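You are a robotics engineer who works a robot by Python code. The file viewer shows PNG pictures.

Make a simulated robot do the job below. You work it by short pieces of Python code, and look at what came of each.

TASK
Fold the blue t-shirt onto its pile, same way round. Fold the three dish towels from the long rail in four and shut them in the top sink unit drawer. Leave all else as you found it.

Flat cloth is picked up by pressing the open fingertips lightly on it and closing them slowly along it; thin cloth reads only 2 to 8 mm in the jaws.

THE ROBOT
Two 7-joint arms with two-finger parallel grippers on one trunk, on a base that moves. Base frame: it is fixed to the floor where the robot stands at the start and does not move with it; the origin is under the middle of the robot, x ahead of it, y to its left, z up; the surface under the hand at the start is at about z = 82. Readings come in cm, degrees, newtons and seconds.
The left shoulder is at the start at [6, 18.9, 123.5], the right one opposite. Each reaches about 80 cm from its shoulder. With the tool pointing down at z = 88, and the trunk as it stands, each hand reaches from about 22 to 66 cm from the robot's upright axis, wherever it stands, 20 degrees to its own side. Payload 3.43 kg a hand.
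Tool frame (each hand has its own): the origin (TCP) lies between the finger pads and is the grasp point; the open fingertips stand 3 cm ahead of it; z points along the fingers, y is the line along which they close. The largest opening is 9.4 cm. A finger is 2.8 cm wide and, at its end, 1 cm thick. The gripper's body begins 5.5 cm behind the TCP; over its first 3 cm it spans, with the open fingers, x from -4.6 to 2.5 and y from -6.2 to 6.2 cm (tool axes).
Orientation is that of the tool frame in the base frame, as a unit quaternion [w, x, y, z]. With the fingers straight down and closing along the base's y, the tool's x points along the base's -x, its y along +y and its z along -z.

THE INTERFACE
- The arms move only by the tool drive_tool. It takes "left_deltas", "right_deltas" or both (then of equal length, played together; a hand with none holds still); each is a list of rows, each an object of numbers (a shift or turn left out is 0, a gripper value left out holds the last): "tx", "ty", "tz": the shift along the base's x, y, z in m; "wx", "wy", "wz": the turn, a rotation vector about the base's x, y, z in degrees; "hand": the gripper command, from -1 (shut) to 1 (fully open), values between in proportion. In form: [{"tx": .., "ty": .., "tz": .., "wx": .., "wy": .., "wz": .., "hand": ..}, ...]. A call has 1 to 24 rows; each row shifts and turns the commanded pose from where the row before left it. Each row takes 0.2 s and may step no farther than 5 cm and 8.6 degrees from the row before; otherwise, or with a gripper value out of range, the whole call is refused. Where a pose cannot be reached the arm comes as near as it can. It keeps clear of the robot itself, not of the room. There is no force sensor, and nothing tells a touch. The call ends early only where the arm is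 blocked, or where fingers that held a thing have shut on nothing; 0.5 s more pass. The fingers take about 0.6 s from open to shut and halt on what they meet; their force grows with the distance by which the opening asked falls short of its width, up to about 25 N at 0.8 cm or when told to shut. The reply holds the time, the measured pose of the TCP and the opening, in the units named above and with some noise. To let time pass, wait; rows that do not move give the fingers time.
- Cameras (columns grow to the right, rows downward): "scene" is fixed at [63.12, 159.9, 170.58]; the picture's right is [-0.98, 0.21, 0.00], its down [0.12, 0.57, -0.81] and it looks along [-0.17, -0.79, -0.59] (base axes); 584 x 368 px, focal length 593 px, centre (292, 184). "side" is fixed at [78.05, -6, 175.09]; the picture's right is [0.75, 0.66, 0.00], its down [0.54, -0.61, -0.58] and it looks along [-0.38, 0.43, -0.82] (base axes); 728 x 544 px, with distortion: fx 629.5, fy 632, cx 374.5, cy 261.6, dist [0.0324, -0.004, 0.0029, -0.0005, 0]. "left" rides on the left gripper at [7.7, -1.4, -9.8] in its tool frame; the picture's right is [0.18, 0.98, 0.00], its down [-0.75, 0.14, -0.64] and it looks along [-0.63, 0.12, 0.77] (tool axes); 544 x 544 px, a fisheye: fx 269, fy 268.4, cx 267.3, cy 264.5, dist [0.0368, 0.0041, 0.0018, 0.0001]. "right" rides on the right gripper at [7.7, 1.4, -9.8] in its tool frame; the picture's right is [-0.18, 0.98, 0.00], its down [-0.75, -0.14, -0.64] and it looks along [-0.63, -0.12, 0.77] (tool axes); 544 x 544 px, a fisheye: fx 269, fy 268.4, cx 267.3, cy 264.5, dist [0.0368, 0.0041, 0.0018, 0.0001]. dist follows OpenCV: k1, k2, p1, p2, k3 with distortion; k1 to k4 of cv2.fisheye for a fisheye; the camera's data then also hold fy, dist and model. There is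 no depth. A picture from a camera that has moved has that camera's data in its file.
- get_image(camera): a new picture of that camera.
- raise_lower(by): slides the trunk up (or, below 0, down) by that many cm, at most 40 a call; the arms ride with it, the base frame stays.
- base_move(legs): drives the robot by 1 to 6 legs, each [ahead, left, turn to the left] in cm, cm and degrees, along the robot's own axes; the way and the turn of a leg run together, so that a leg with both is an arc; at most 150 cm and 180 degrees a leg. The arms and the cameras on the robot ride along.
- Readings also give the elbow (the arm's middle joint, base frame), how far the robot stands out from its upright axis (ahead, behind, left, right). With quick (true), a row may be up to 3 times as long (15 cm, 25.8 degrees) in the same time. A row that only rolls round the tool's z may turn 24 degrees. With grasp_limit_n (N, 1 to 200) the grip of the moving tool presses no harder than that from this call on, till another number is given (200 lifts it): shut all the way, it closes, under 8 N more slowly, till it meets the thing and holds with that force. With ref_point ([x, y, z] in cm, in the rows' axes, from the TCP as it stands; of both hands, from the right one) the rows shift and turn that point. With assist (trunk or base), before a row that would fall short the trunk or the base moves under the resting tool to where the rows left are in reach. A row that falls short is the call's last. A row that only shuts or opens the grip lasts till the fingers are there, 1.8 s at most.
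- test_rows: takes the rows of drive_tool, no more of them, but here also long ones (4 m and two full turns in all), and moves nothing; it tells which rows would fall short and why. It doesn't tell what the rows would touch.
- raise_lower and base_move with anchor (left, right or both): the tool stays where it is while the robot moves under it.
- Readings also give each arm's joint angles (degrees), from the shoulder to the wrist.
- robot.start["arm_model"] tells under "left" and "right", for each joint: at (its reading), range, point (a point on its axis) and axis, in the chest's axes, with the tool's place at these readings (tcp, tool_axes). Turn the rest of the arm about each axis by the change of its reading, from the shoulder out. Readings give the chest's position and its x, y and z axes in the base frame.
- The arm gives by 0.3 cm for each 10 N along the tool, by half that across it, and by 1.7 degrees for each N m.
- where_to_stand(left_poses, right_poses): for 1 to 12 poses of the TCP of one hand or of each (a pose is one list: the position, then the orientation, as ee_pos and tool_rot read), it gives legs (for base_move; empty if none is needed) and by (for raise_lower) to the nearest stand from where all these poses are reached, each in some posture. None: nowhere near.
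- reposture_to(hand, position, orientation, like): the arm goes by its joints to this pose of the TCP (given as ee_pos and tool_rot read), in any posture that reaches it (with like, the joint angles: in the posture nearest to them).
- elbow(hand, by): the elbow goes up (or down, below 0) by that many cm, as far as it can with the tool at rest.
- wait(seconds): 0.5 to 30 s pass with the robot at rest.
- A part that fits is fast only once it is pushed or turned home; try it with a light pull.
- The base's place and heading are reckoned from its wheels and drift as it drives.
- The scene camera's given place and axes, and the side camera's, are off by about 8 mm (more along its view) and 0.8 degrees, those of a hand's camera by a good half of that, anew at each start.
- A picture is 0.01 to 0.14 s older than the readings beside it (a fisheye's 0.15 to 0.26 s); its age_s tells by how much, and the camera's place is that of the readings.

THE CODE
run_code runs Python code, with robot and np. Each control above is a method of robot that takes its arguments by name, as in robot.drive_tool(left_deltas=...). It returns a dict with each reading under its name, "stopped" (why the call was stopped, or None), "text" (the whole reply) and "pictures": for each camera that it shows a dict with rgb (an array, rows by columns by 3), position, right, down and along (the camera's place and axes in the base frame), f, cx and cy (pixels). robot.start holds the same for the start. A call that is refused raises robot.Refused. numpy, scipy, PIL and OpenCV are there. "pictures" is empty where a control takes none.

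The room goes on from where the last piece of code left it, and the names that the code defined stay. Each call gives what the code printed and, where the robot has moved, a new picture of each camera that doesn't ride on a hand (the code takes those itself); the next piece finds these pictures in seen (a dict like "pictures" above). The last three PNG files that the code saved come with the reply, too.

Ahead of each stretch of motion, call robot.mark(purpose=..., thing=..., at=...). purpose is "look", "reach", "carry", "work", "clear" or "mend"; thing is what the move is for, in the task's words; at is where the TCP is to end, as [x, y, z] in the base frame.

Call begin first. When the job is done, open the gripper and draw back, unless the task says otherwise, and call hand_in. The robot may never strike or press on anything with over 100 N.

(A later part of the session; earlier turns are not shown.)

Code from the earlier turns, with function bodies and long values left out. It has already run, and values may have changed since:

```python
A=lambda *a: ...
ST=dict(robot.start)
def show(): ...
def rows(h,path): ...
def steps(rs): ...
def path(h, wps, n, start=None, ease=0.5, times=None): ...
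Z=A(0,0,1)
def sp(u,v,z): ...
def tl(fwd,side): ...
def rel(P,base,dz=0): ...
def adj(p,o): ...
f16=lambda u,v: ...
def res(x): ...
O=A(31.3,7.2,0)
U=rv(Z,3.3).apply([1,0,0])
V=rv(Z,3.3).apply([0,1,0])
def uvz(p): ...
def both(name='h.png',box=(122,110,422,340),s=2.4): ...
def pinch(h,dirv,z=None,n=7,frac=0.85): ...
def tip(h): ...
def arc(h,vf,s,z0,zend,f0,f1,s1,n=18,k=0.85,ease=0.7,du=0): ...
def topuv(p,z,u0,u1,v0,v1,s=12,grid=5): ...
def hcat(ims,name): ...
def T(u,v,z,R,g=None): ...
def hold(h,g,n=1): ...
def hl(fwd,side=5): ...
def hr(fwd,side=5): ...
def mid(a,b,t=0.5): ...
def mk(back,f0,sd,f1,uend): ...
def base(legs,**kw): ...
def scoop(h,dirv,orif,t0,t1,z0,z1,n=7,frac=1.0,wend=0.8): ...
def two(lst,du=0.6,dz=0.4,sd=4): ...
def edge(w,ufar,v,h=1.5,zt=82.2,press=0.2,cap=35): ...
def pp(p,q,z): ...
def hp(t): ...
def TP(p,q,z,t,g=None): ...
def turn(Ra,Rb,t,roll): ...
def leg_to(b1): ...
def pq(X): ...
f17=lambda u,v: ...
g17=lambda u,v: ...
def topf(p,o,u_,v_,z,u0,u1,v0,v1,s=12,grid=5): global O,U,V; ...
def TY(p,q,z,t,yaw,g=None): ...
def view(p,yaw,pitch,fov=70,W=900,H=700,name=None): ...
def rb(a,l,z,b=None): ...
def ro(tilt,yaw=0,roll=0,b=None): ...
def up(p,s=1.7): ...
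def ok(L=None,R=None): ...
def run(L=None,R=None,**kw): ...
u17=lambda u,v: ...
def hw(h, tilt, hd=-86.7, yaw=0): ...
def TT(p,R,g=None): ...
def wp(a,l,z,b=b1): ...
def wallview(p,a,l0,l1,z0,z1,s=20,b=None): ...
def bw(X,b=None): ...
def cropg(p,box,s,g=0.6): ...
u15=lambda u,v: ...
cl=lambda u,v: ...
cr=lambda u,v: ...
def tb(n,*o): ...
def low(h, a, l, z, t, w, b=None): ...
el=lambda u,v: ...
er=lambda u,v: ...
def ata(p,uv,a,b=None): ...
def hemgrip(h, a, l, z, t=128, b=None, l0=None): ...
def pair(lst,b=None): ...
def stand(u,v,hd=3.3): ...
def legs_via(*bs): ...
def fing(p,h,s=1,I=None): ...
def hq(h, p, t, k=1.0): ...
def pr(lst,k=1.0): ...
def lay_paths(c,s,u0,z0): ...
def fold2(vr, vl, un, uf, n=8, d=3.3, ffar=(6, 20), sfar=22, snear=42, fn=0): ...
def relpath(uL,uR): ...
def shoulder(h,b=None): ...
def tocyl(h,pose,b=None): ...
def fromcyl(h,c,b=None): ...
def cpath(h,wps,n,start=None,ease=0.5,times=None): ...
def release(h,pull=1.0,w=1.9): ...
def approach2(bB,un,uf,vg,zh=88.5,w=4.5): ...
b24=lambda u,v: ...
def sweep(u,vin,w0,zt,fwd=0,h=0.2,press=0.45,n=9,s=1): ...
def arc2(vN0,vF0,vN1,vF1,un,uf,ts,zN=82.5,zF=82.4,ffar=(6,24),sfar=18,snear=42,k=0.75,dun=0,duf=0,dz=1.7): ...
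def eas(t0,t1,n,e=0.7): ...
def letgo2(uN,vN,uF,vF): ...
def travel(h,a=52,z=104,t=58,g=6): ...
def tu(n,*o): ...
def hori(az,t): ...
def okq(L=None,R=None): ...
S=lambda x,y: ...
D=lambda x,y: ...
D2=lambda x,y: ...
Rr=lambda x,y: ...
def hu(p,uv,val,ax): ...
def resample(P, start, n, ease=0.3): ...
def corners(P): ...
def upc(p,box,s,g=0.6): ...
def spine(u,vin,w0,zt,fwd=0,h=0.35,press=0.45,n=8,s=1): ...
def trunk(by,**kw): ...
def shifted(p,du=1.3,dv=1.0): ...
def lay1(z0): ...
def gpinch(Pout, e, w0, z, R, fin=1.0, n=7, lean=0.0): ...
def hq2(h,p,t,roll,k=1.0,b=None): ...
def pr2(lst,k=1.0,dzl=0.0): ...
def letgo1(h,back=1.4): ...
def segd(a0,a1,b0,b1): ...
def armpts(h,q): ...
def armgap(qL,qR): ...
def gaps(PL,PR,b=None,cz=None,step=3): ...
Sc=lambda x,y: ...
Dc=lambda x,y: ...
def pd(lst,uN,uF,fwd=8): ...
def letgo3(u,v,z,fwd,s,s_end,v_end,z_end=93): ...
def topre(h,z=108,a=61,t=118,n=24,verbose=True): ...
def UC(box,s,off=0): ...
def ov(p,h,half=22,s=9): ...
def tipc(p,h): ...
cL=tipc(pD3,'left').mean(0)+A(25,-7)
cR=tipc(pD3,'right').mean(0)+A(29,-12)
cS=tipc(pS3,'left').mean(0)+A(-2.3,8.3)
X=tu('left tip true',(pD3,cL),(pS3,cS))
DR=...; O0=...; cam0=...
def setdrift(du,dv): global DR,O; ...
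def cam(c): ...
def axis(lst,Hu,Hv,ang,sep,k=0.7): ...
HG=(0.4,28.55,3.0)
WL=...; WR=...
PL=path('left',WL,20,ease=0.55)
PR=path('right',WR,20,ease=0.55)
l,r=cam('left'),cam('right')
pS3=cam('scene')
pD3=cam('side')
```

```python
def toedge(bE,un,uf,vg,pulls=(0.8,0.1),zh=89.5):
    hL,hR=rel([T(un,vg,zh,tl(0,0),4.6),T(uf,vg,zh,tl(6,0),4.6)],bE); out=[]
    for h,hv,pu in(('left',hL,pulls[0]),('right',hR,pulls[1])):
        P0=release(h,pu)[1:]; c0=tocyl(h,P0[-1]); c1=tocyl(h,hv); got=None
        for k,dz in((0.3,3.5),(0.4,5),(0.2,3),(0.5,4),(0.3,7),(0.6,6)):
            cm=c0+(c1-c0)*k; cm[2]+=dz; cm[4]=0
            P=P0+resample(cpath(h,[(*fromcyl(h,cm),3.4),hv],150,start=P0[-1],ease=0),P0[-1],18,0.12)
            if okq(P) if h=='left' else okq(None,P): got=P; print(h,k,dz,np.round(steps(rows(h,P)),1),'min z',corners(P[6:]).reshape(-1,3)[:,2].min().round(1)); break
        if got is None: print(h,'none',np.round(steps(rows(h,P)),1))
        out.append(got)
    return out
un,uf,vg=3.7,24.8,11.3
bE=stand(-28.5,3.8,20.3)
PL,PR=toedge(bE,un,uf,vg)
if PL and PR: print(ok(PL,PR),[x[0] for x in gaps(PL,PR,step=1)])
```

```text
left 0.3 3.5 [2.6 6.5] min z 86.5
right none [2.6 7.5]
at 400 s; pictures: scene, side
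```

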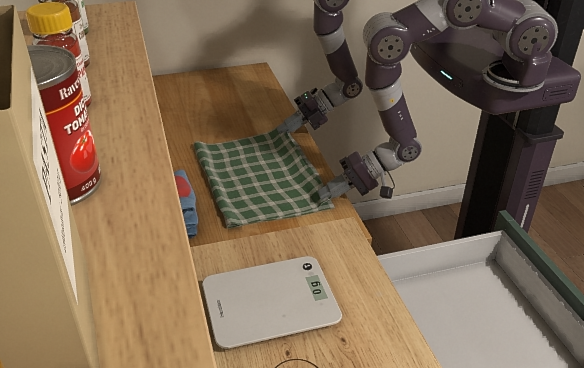

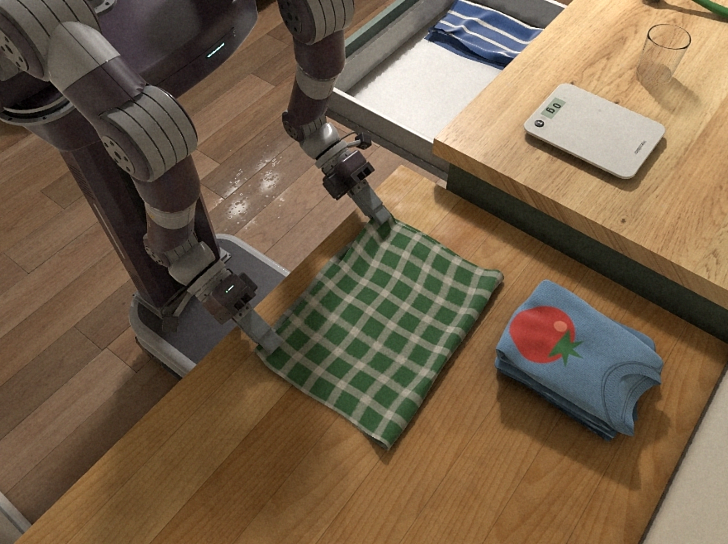

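```python
def toedge(bE,un,uf,vg,pulls=(0.8,0.1),zh=89.5):
    hL,hR=rel([T(un,vg,zh,tl(0,0),4.6),T(uf,vg,zh,tl(6,0),4.6)],bE); out=[]
    for h,hv,pu in(('left',hL,pulls[0]),('right',hR,pulls[1])):
        P0=release(h,pu)[1:]; c0=tocyl(h,P0[-1]); c1=tocyl(h,hv); got=None
        c1[4]=0; p_,R_=fromcyl(h,c1); hv=(p_+(hv[0]+3*hv[1].as_matrix()[:,2])-(p_+3*R_.as_matrix()[:,2]),R_,4.6); c1=tocyl(h,hv); c1[4]=0; hv=(*fromcyl(h,c1),4.6)
        for k,dz in((0.3,3.5),(0.4,5),(0.2,3),(0.5,4),(0.3,7),(0.6,6)):
            cm=c0+(c1-c0)*k; cm[2]+=dz; cm[4]=0
            P=P0+resample(cpath(h,[(*fromcyl(h,cm),3.4),hv],150,start=P0[-1],ease=0),P0[-1],18,0.12)
            if okq(P) if h=='left' else okq(None,P): got=P; print(h,k,dz,np.round(steps(rows(h,P)),1),'min z',corners(P[6:]).reshape(-1,3)[:,2].min().round(1)); break
        if got is None: print(h,'none',np.round(steps(rows(h,P)),1)); ok(P) if h=='left' else ok(None,P)
        out.append(got)
    return out
PL,PR=toedge(bE,un,uf,vg)
if PL and PR: print(ok(PL,PR),[x[0] for x in gaps(PL,PR,step=1)])
```

```text
left 0.3 3.5 [2.6 6.5] min z 86.5
right 0.4 5 [2.6 7.5] min z 86.5
True [31.8, 31.8, 31.7, 31.5, 31.2, 30.8, 30.1, 29.3, 28.6, 27.3, 26.0, 25.0, 24.0, 22.9, 22.0, 21.1, 20.5, 19.5, 18.4, 17.3, 16.2, 15.0, 13.9, 12.7]
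at 400 s; pictures: scene, side
```

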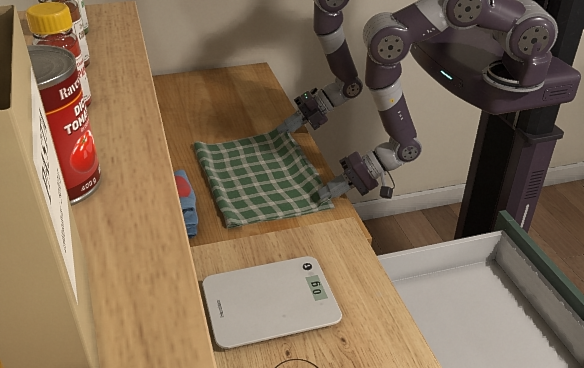

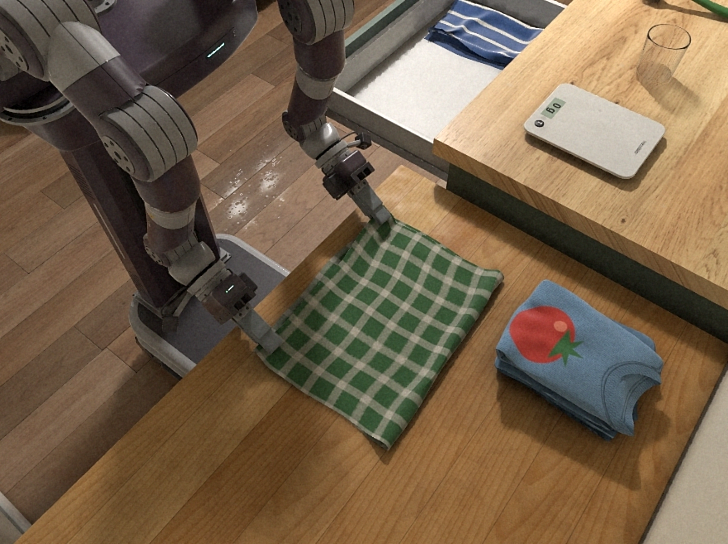

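```python
robot.mark(purpose='reach',thing='green checked dish towel',at=list(map(float,T(uf,vg,89.5,tl(6,0))[0])))
r_=run(PL,PR); assert not r_['stopped']
base([leg_to(bE)])
l,r=cam('left'),cam('right'); pS3=cam('scene'); pD3=cam('side'); print(uvz(tip('left')),uvz(tip('right')),armgap(ST['left_joint angles'],ST['right_joint angles']))
hcat([topuv(l,82.4,-3,32,3,23,s=20),topuv(r,82.2,-3,32,3,23,s=20),topuv(pD3,82.4,-3,32,3,50,s=20)],'a.png'); hcat([up(l,1.5),up(r,1.5)],'h.png')
```

```text
left [16.82 33.43 92.6 ] err [-0.24 -0.14  0.1 ] 0.3° z [-0.  0. -1.] y [0.23 0.97 0.  ] w 4.49 q [-38.4, 46.2, 16.1, 110.6, -1.6, 7.2, 23.2]
right [37.16 28.59 92.54] err [-0.21 -0.06  0.05] 0.3° z [ 0.08  0.02 -1.  ] y [0.22 0.97 0.04] w 4.62 q [-12.9, 60.6, 6.7, 83.6, -0.5, 24.1, 30.2]
base [-16.0, 33.56, 3.9] chest z 124.28 t 405.6 stopped None
left [32.9  15.57 92.57] err [0. 0. 0.] 0.0° z [-0.    0.01 -1.  ] y [-0.06  1.    0.01] w 4.49 q [-38.3, 46.0, 16.2, 110.9, -1.3, 6.8, 22.7]
right [53.76 16.75 92.48] err [0. 0. 0.] 0.0° z [ 0.07  0.05 -1.  ] y [-0.06  1.    0.04] w 4.62 q [-13.2, 60.4, 6.7, 83.8, -0.8, 24.0, 30.6]
base [1.58, 6.69, 20.6] chest z 124.28 t 407.6 stopped None
[ 3.32 11.63 89.57] [24.45 11.72 89.49] (np.float64(12.5), 3, 2)
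at 408 s; pictures: scene, side, a.png, h.png
```

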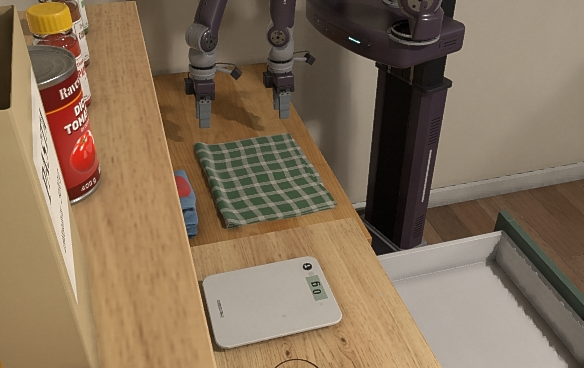

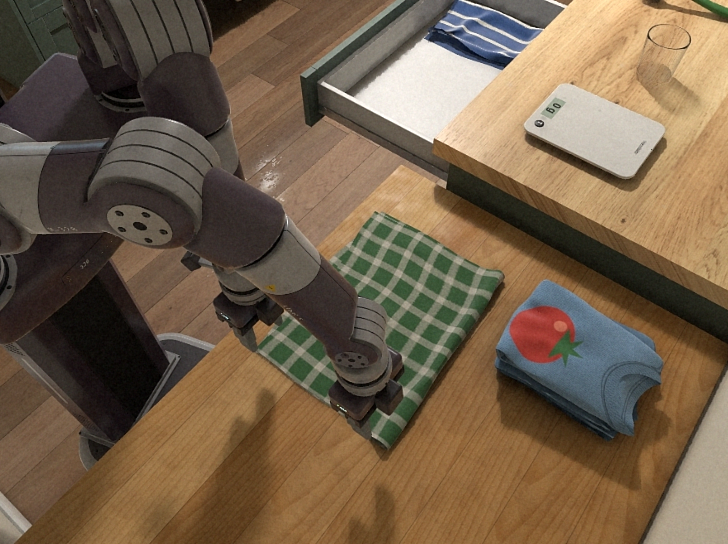

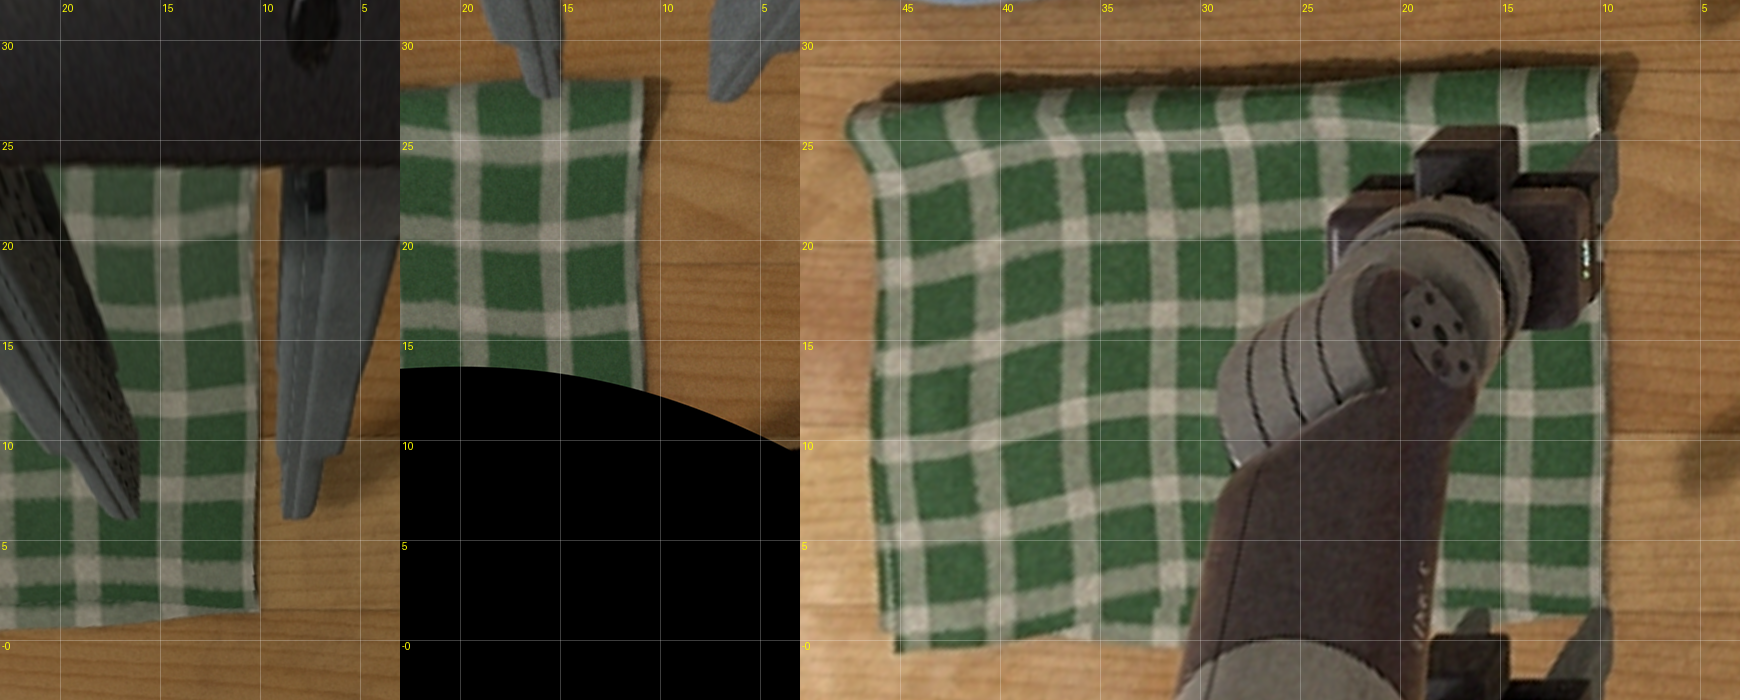

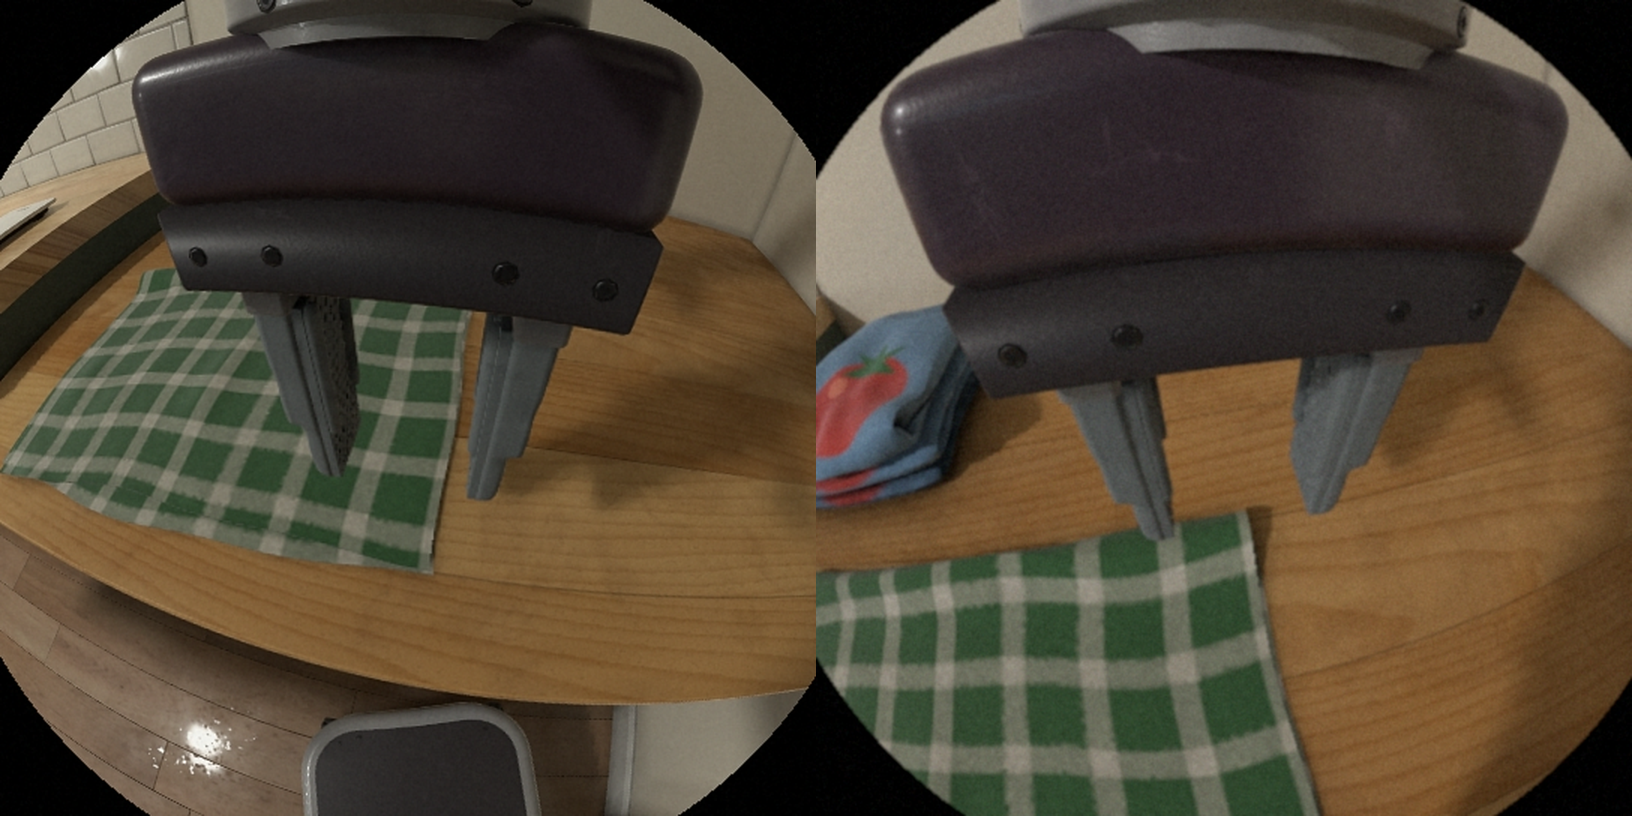

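```python
def edgegrip(un,vN,uf,vF,wN=5.0,wF=4.8):
    SL=sweep(un,vN-0.6+wN,wN,82.3,0,h=0.2,press=0.42,n=10); SR=sweep(uf,vF-0.6+wF,wF,82.05,6,n=10)
    PL=path('left',[(SL[0][0]+1.5*Z,SL[0][1],wN),SL[0]],7,ease=0.6)+SL; PR=path('right',[(SR[0][0]+1.5*Z,SR[0][1],wF),SR[0]],7,ease=0.6)+SR
    for d in (0.7,2.0,3.6): PL.append((SL[-1][0]+d*Z,SL[-1][1],None)); PR.append((SR[-1][0]+d*Z,SR[-1][1],None))
    return PL,PR
un,uf=3.8,24.4
PL,PR=edgegrip(un,10.1,uf,10.9); print([x[0] for x in gaps(PL,PR)])
robot.mark(purpose='reach',thing='green checked dish towel',at=list(map(float,PR[-4][0])))
run(PL,PR)
l,r=cam('left'),cam('right')
hcat([upc(l,(130,220,380,450),3.2),upc(r,(150,270,400,500),3.2)],'h.png')
```

```text
[12.3, 11.1, 10.8, 10.9, 11.0, 11.2, 11.3, 11.3]
left [33.15 18.06 88.58] err [-0.08  0.1   0.01] 0.1° z [-0.    0.07 -1.  ] y [-0.06  1.    0.07] w 0.82 q [-36.6, 44.8, 32.8, 95.9, -27.6, 8.6, 47.0]
right [53.35 19.89 88.35] err [-0.1   0.16  0.08] 0.2° z [ 0.1   0.08 -0.99] y [-0.06  1.    0.07] w 0.58 q [-16.0, 67.5, 7.7, 76.8, 0.7, 20.7, 32.6]
base [1.57, 6.65, 20.6] chest z 124.31 t 413.5 stopped None
at 414 s; pictures: scene, side, h.png
```

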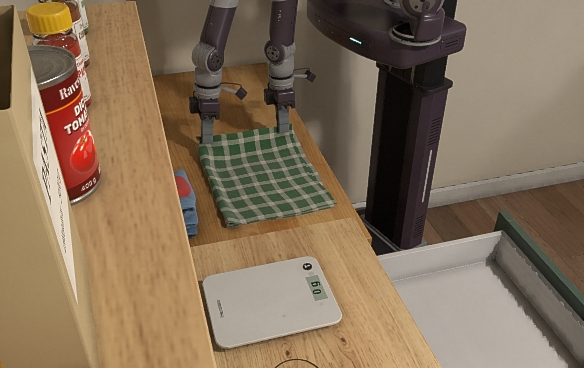

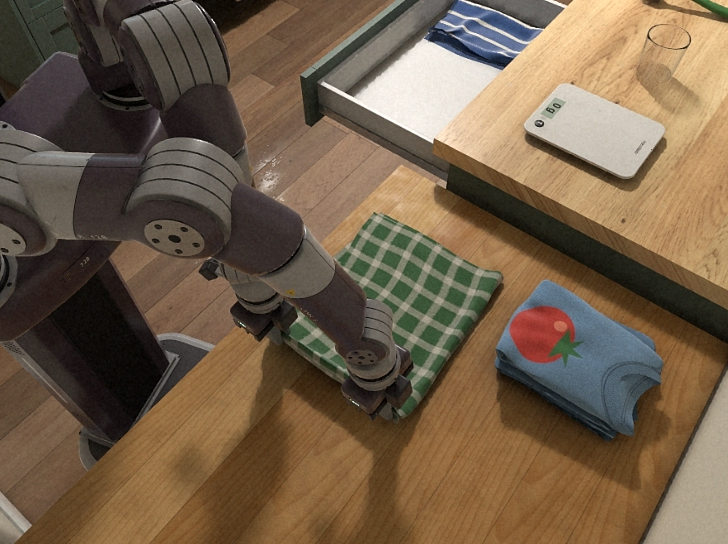

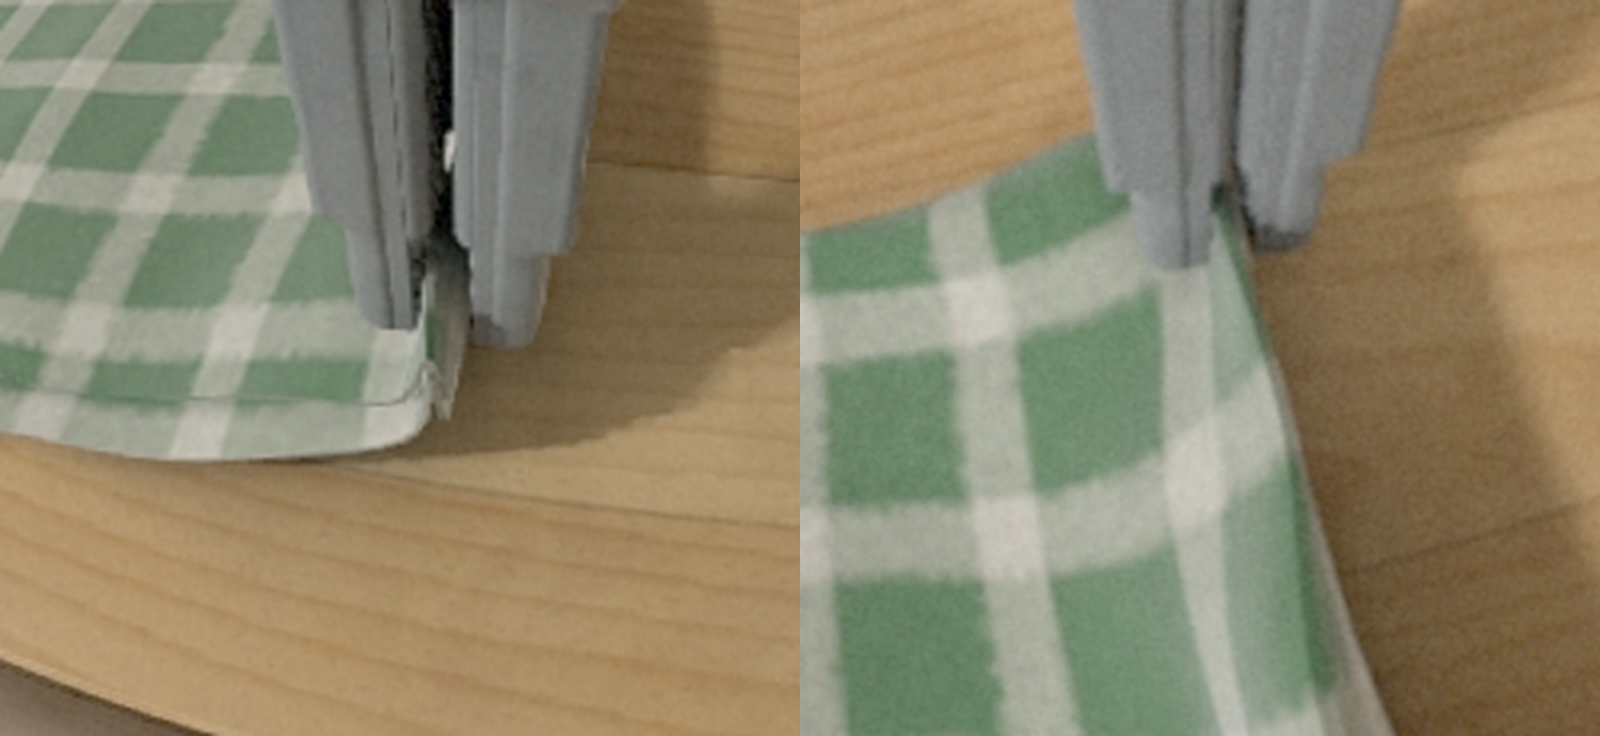

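```python
WL=[T(un,13,97,tl(0,-2)),T(un,5.5,111.5,tl(0,-12))]; WR=[T(uf,13.5,97,tl(6,5)),T(uf,5.8,111.2,tl(8,10))]
PL=path('left',WL,14,ease=0.6); PR=path('right',WR,14,ease=0.6)
print([x[0] for x in gaps(PL,PR,step=3)])
robot.mark(purpose='carry',thing='green checked dish towel',at=list(map(float,sp(-5,81,123))))
r_=run(PL,PR); assert not r_['stopped']
trunk(9)
pS3=cam('scene'); pD3=cam('side')
hcat([cropg(pS3,(150,0,350,180),4.5),cropg(pD3,(100,150,460,500),2.3)],'a.png')
```

```text
[11.7, 12.9, 16.0, 16.4, 16.5]
left [ 33.48  10.22 114.47] err [-0.21  0.1   0.04] 0.2° z [ 0.01 -0.21 -0.98] y [-0.05  0.98 -0.21] w 0.82 q [-39.7, 14.0, 11.4, 112.2, 18.1, 39.0, 9.0]
right [ 53.75  10.56 114.18] err [-0.13  0.12  0.05] 0.4° z [ 0.13  0.17 -0.98] y [-0.05  0.98  0.17] w 0.54 q [-3.3, 27.6, 3.3, 101.0, 10.3, 37.8, 13.5]
base [1.57, 6.65, 20.6] chest z 123.87 t 417.3 stopped None
left [ 33.54  10.23 123.38] err [0. 0. 0.] 0.0° z [ 0.01 -0.21 -0.98] y [-0.06  0.98 -0.21] w 0.82 q [-39.7, 16.1, 7.4, 114.4, 18.1, 38.7, 8.9]
right [ 53.78  10.59 123.11] err [0. 0. 0.] 0.0° z [ 0.13  0.17 -0.98] y [-0.05  0.98  0.17] w 0.54 q [-3.3, 27.2, 4.0, 100.6, 10.3, 37.8, 13.6]
base [1.57, 6.65, 20.6] chest z 132.74 t 418.9 stopped None
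at 419 s; pictures: scene, side, a.png
```

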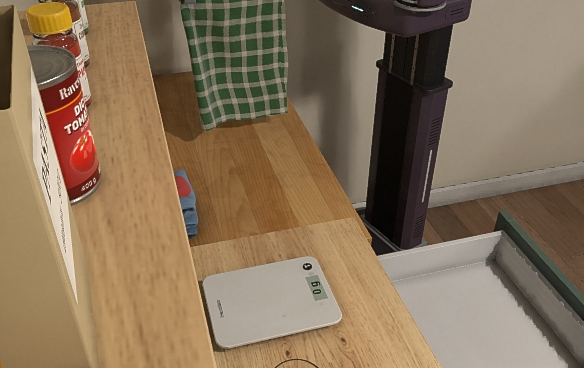

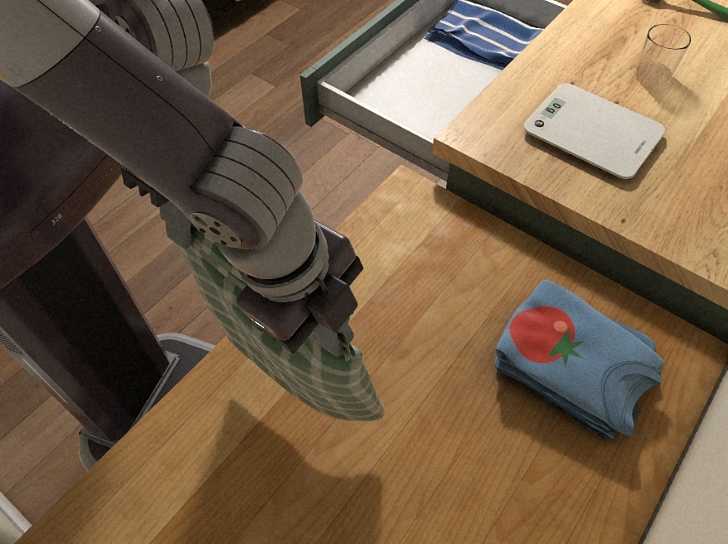

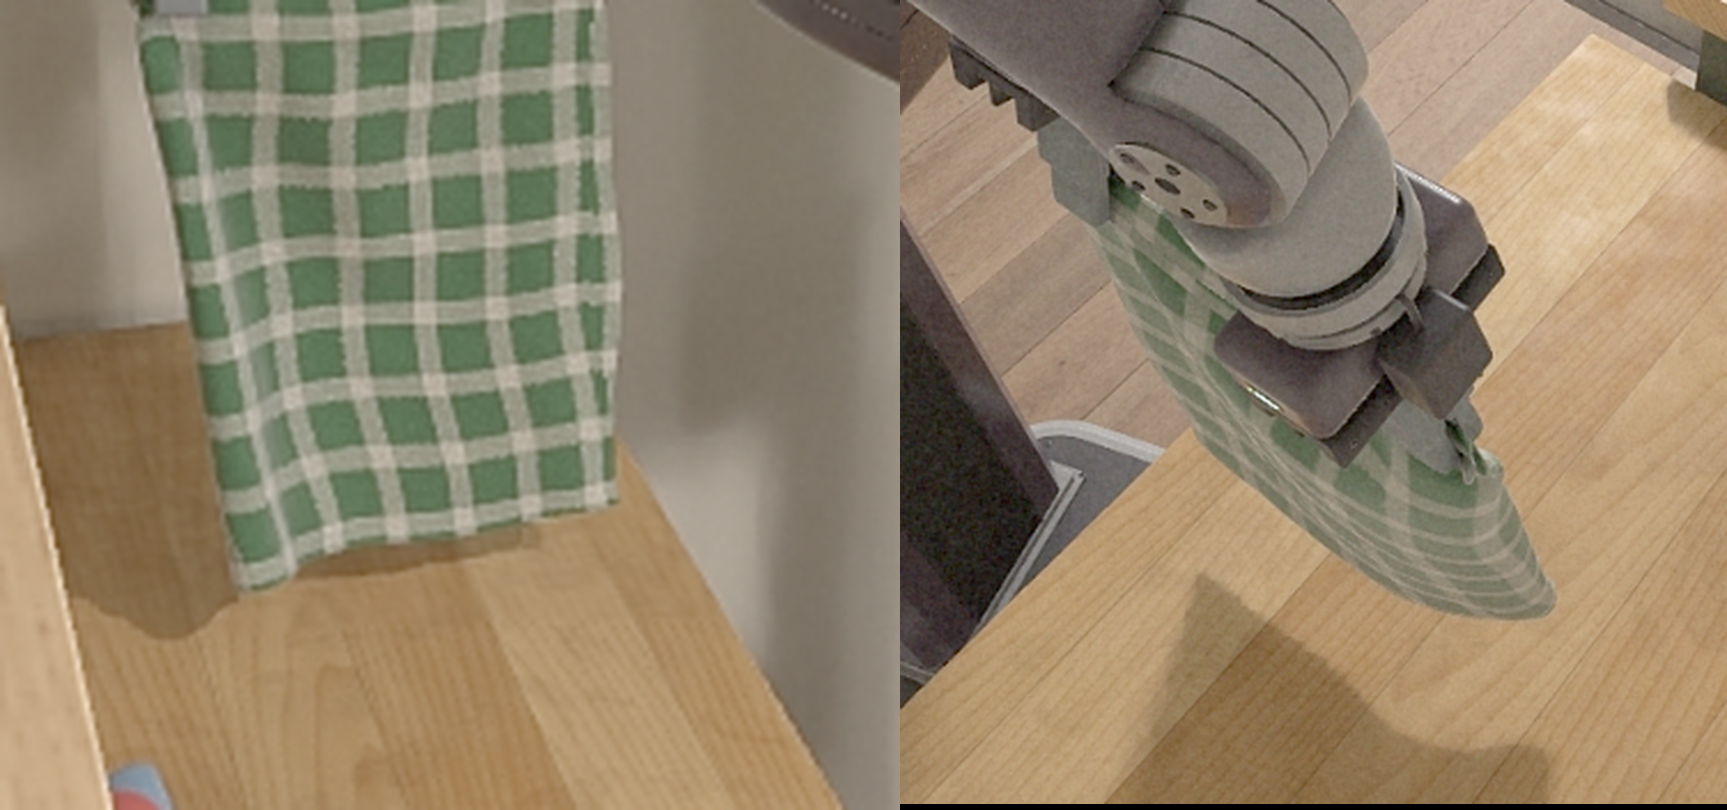

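```python
Sc=lambda x,y:(150+(x+.5)/4.5-.5,(y+.5)/4.5-.5)
Dc=lambda x,y:(100+(x-900+.5)/2.3-.5,150+(y+.5)/2.3-.5)
tu('far bottom',(pS3,Sc(240,590)),(pD3,Dc(1555,595))); print(hu(pS3,Sc(617,502),8,1),hu(pS3,Sc(138,20),6,1))
bD=stand(-58,80.5,20.3)
base(legs_via(stand(-58.8,30,20.3),bD))
l,r=cam('left'),cam('right'); pS3=cam('scene'); pD3=cam('side'); print(uvz(tip('left')),uvz(tip('right')))
hcat([up(l,1.5),up(r,1.5)],'h.png')
hcat([topuv(l,76.3,-40,10,58,130,s=10),topuv(r,76.3,-40,10,58,130,s=10)],'a.png')
```

```text
far bottom [25.9 12.8 88.1] [0.11, 0.11]
[ 1.4  8.  87.9] [ 27.8   6.  120.5]
left [ -0.47  84.03 123.42] err [0. 0. 0.] 0.0° z [ 0.01 -0.21 -0.98] y [-0.05  0.98 -0.21] w 0.82 q [-39.7, 16.0, 7.4, 114.3, 18.1, 38.8, 8.9]
right [ 19.76  84.24 123.15] err [0. 0. 0.] 0.0° z [ 0.13  0.18 -0.98] y [-0.05  0.98  0.17] w 0.54 q [-3.2, 27.0, 4.1, 100.8, 10.5, 37.6, 13.2]
base [-32.67, 79.96, 19.8] chest z 132.75 t 426.7 stopped None
[-26.05  81.24 120.49] [ -5.42  81.43 120.22]
at 427 s; pictures: scene, side, h.png, a.png
```

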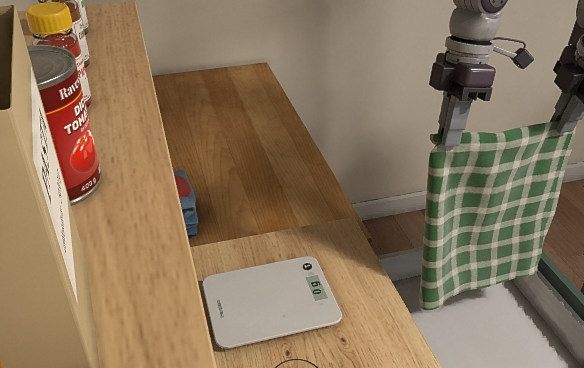

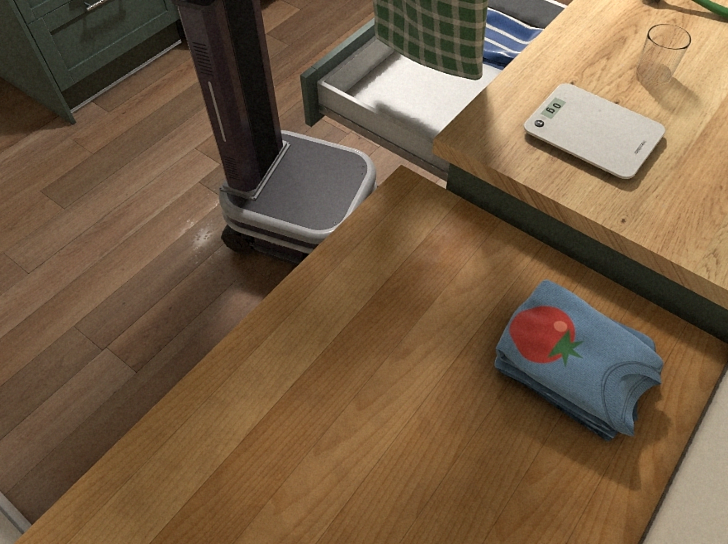

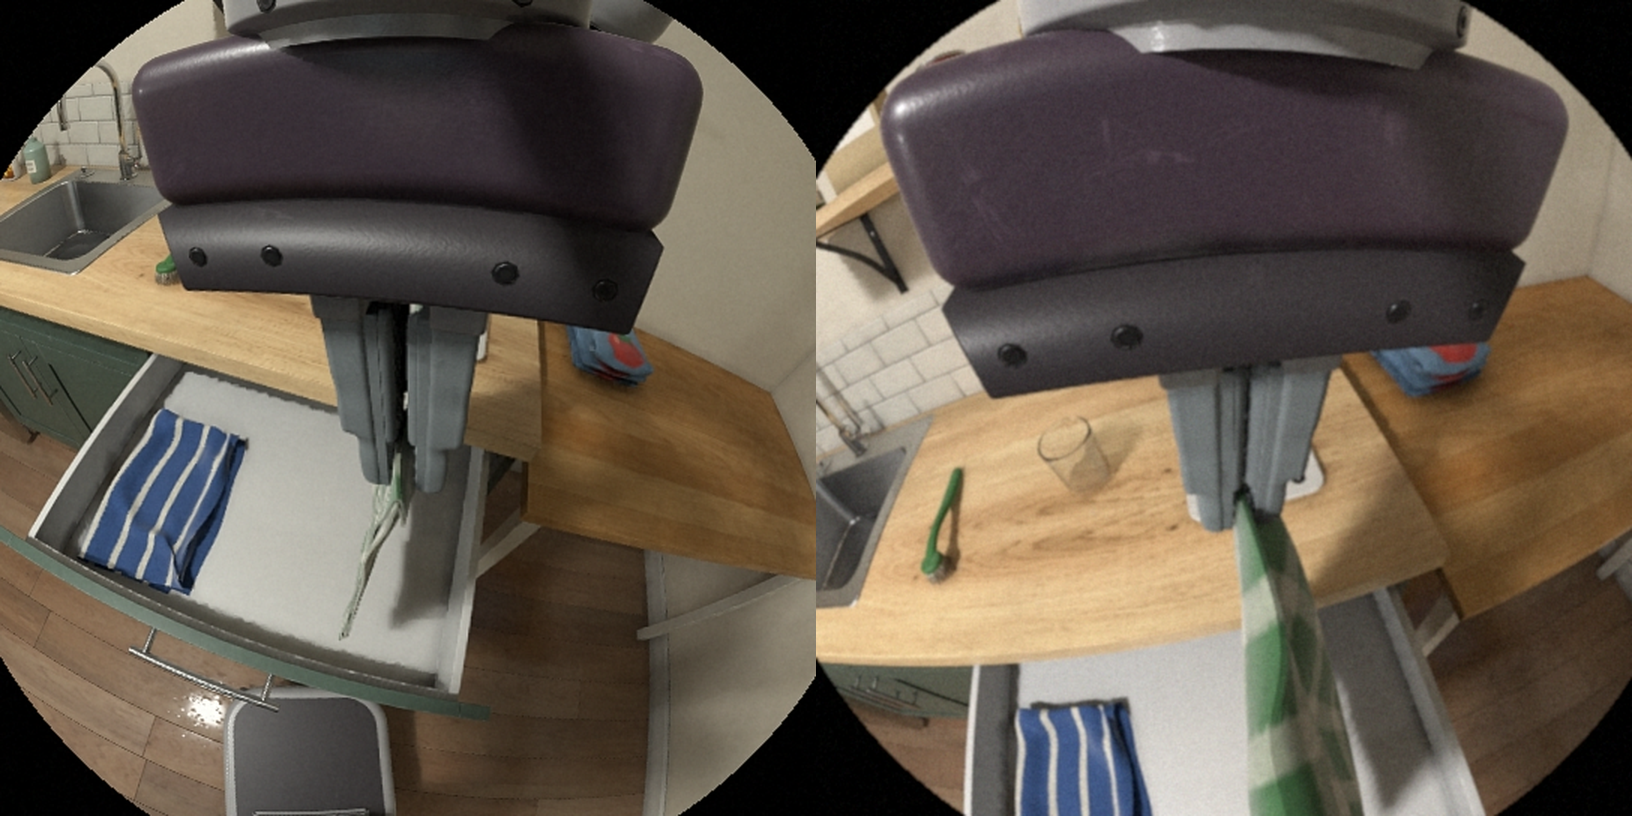

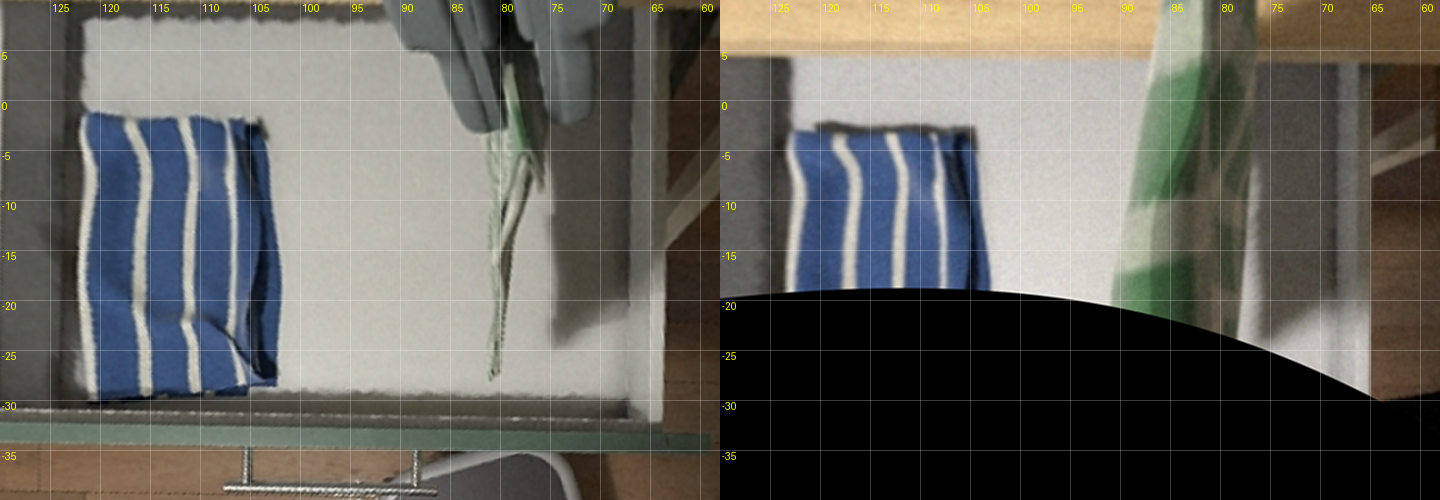

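```python
uN,uF=-26.0,-5.5
WL,WR=pd([(81.0,111.2,-12,10),(86,108.0,-11,11),(91,105.2,-10,12),(95.8,102.2,-8,13)],uN,uF)
WR=[(p+0.5*V,R,g_) for p,R,g_ in WR]
PL=path('left',WL,16,ease=0.5); PR=path('right',WR,16,ease=0.5)
print([x[0] for x in gaps(PL,PR)])
robot.mark(purpose='work',thing='green checked dish towel',at=list(map(float,WR[-1][0])))
run(PL,PR)
l,r=cam('left'),cam('right'); pS3=cam('scene'); pD3=cam('side')
hcat([upc(l,(130,250,430,500),3),cropg(pD3,(350,0,550,140),4.5)],'h.png')
hcat([topuv(l,76.3,-36,4,74,110,s=16),topuv(r,76.1,-36,4,74,110,s=16),topuv(pD3,76.1,-36,4,74,110,s=16)],'a.png')
```

```text
[16.7, 17.1, 17.6, 18.0, 18.0, 17.8]
left [ -1.32  98.28 105.38] err [-0.07 -0.06  0.06] 0.3° z [ 0.01 -0.14 -0.99] y [-0.06  0.99 -0.14] w 0.82 q [-18.1, 28.7, 31.3, 108.7, 36.3, 13.3, -33.8]
right [ 18.85  98.83 104.92] err [ 0.02 -0.09 -0.02] 0.1° z [ 0.13  0.23 -0.96] y [-0.05  0.97  0.23] w 0.54 q [-18.9, 55.9, 9.2, 80.7, 16.3, 20.8, 21.9]
base [-32.67, 79.96, 19.8] chest z 132.75 t 431.5 stopped None
at 432 s; pictures: scene, side, h.png, a.png
```

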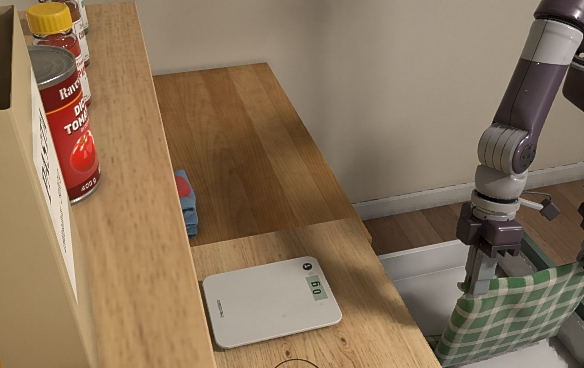

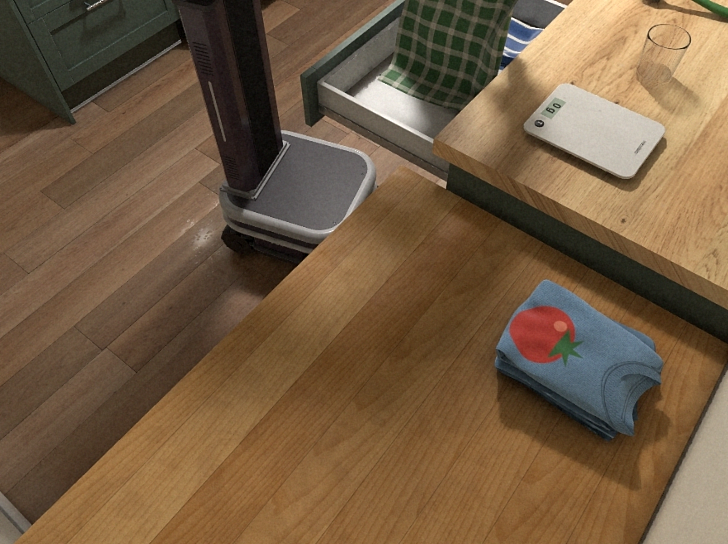

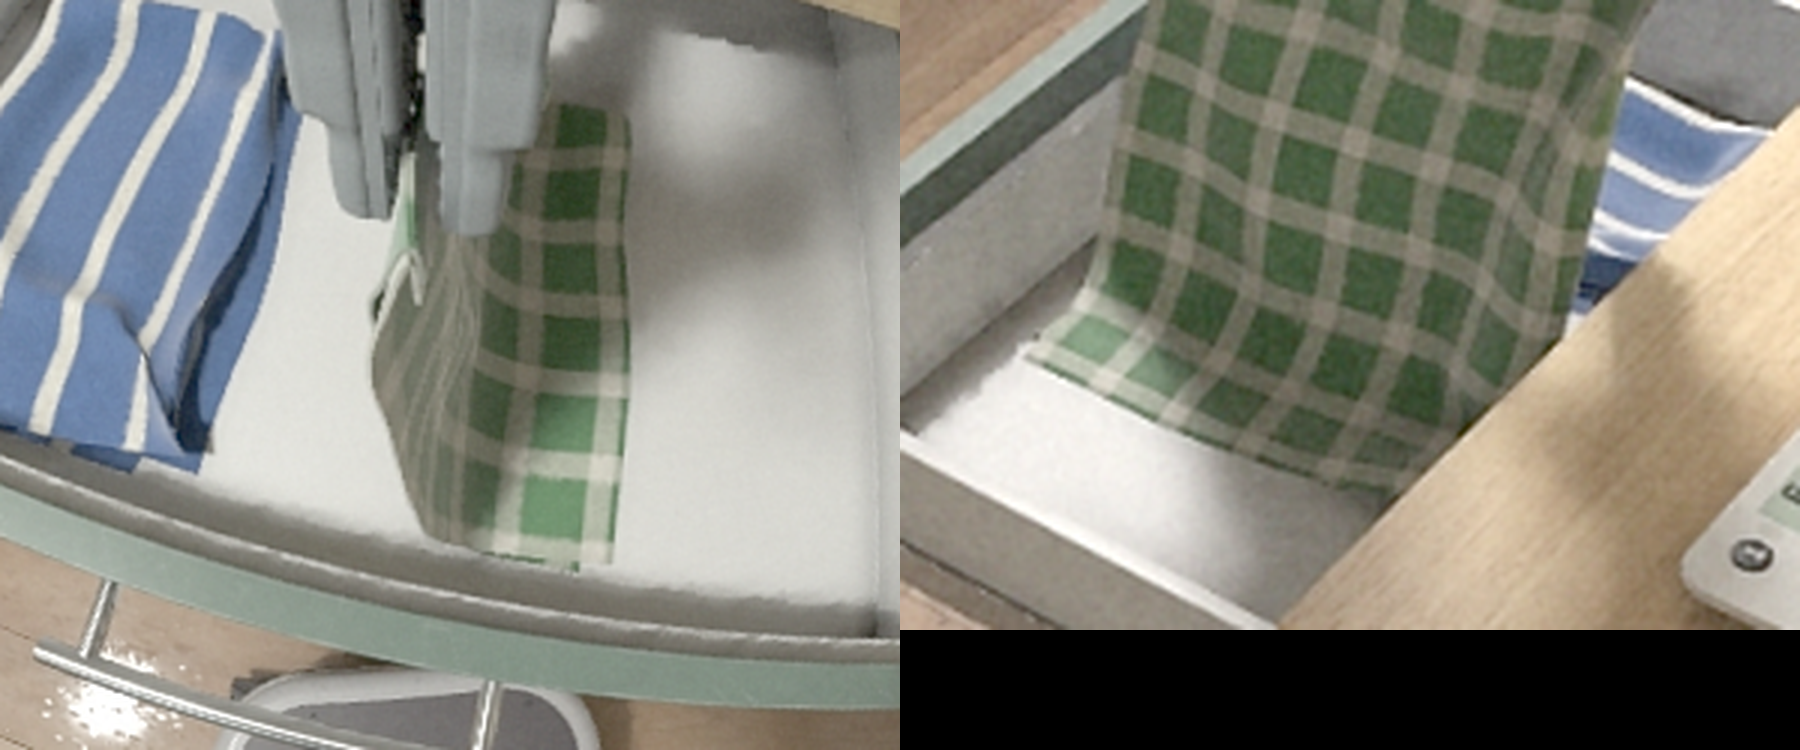

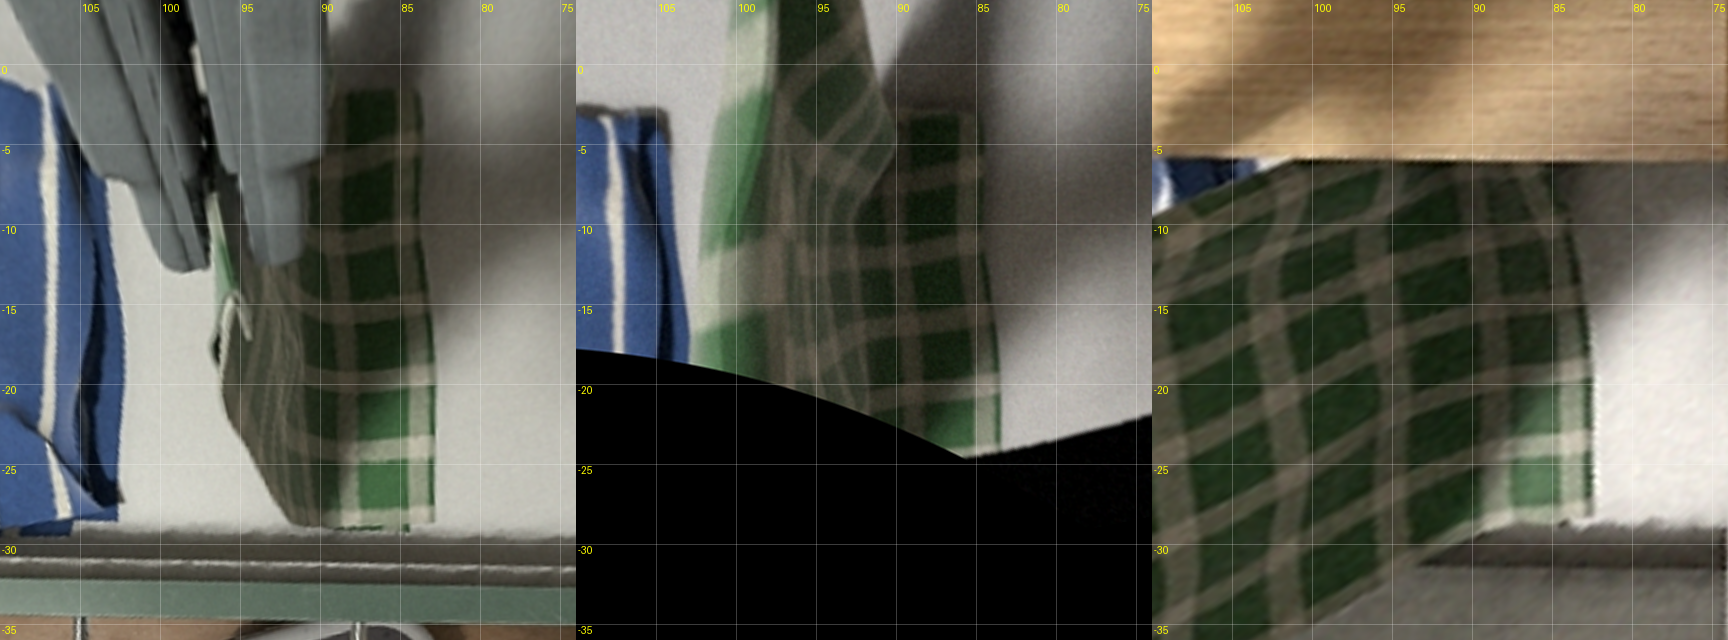

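```python
WL,WR=pd([(98.6,101.8,-7,14),(102.8,96.2,-6,15),(106.3,89.8,-4,17)],uN,uF)
WR=[(p+0.3*V,R,g_) for p,R,g_ in WR]
PL=path('left',WL,11,ease=0.5); PR=path('right',WR,11,ease=0.5)
run(PL,PR)
l,r=cam('left'),cam('right'); pS3=cam('scene'); pD3=cam('side')
hcat([topuv(l,76.3,-36,4,74,110,s=16),topuv(r,76.1,-36,4,74,110,s=16),topuv(pD3,76.1,-36,4,74,110,s=16)],'a.png')
```

```text
left [ -1.84 108.59  92.96] err [ 0.   -0.03  0.02] 0.1° z [ 0.   -0.07 -1.  ] y [-0.06  1.   -0.07] w 0.82 q [-2.5, 46.6, 43.3, 85.7, 36.3, 6.5, -50.3]
right [ 18.19 108.82  92.54] err [-0.06 -0.18  0.05] 0.3° z [ 0.12  0.29 -0.95] y [-0.05  0.96  0.29] w 0.54 q [-26.7, 88.5, 1.5, 47.3, 14.9, 25.9, 32.0]
base [-32.67, 79.96, 19.8] chest z 132.76 t 435.0 stopped None
at 435 s; pictures: scene, side, a.png
```

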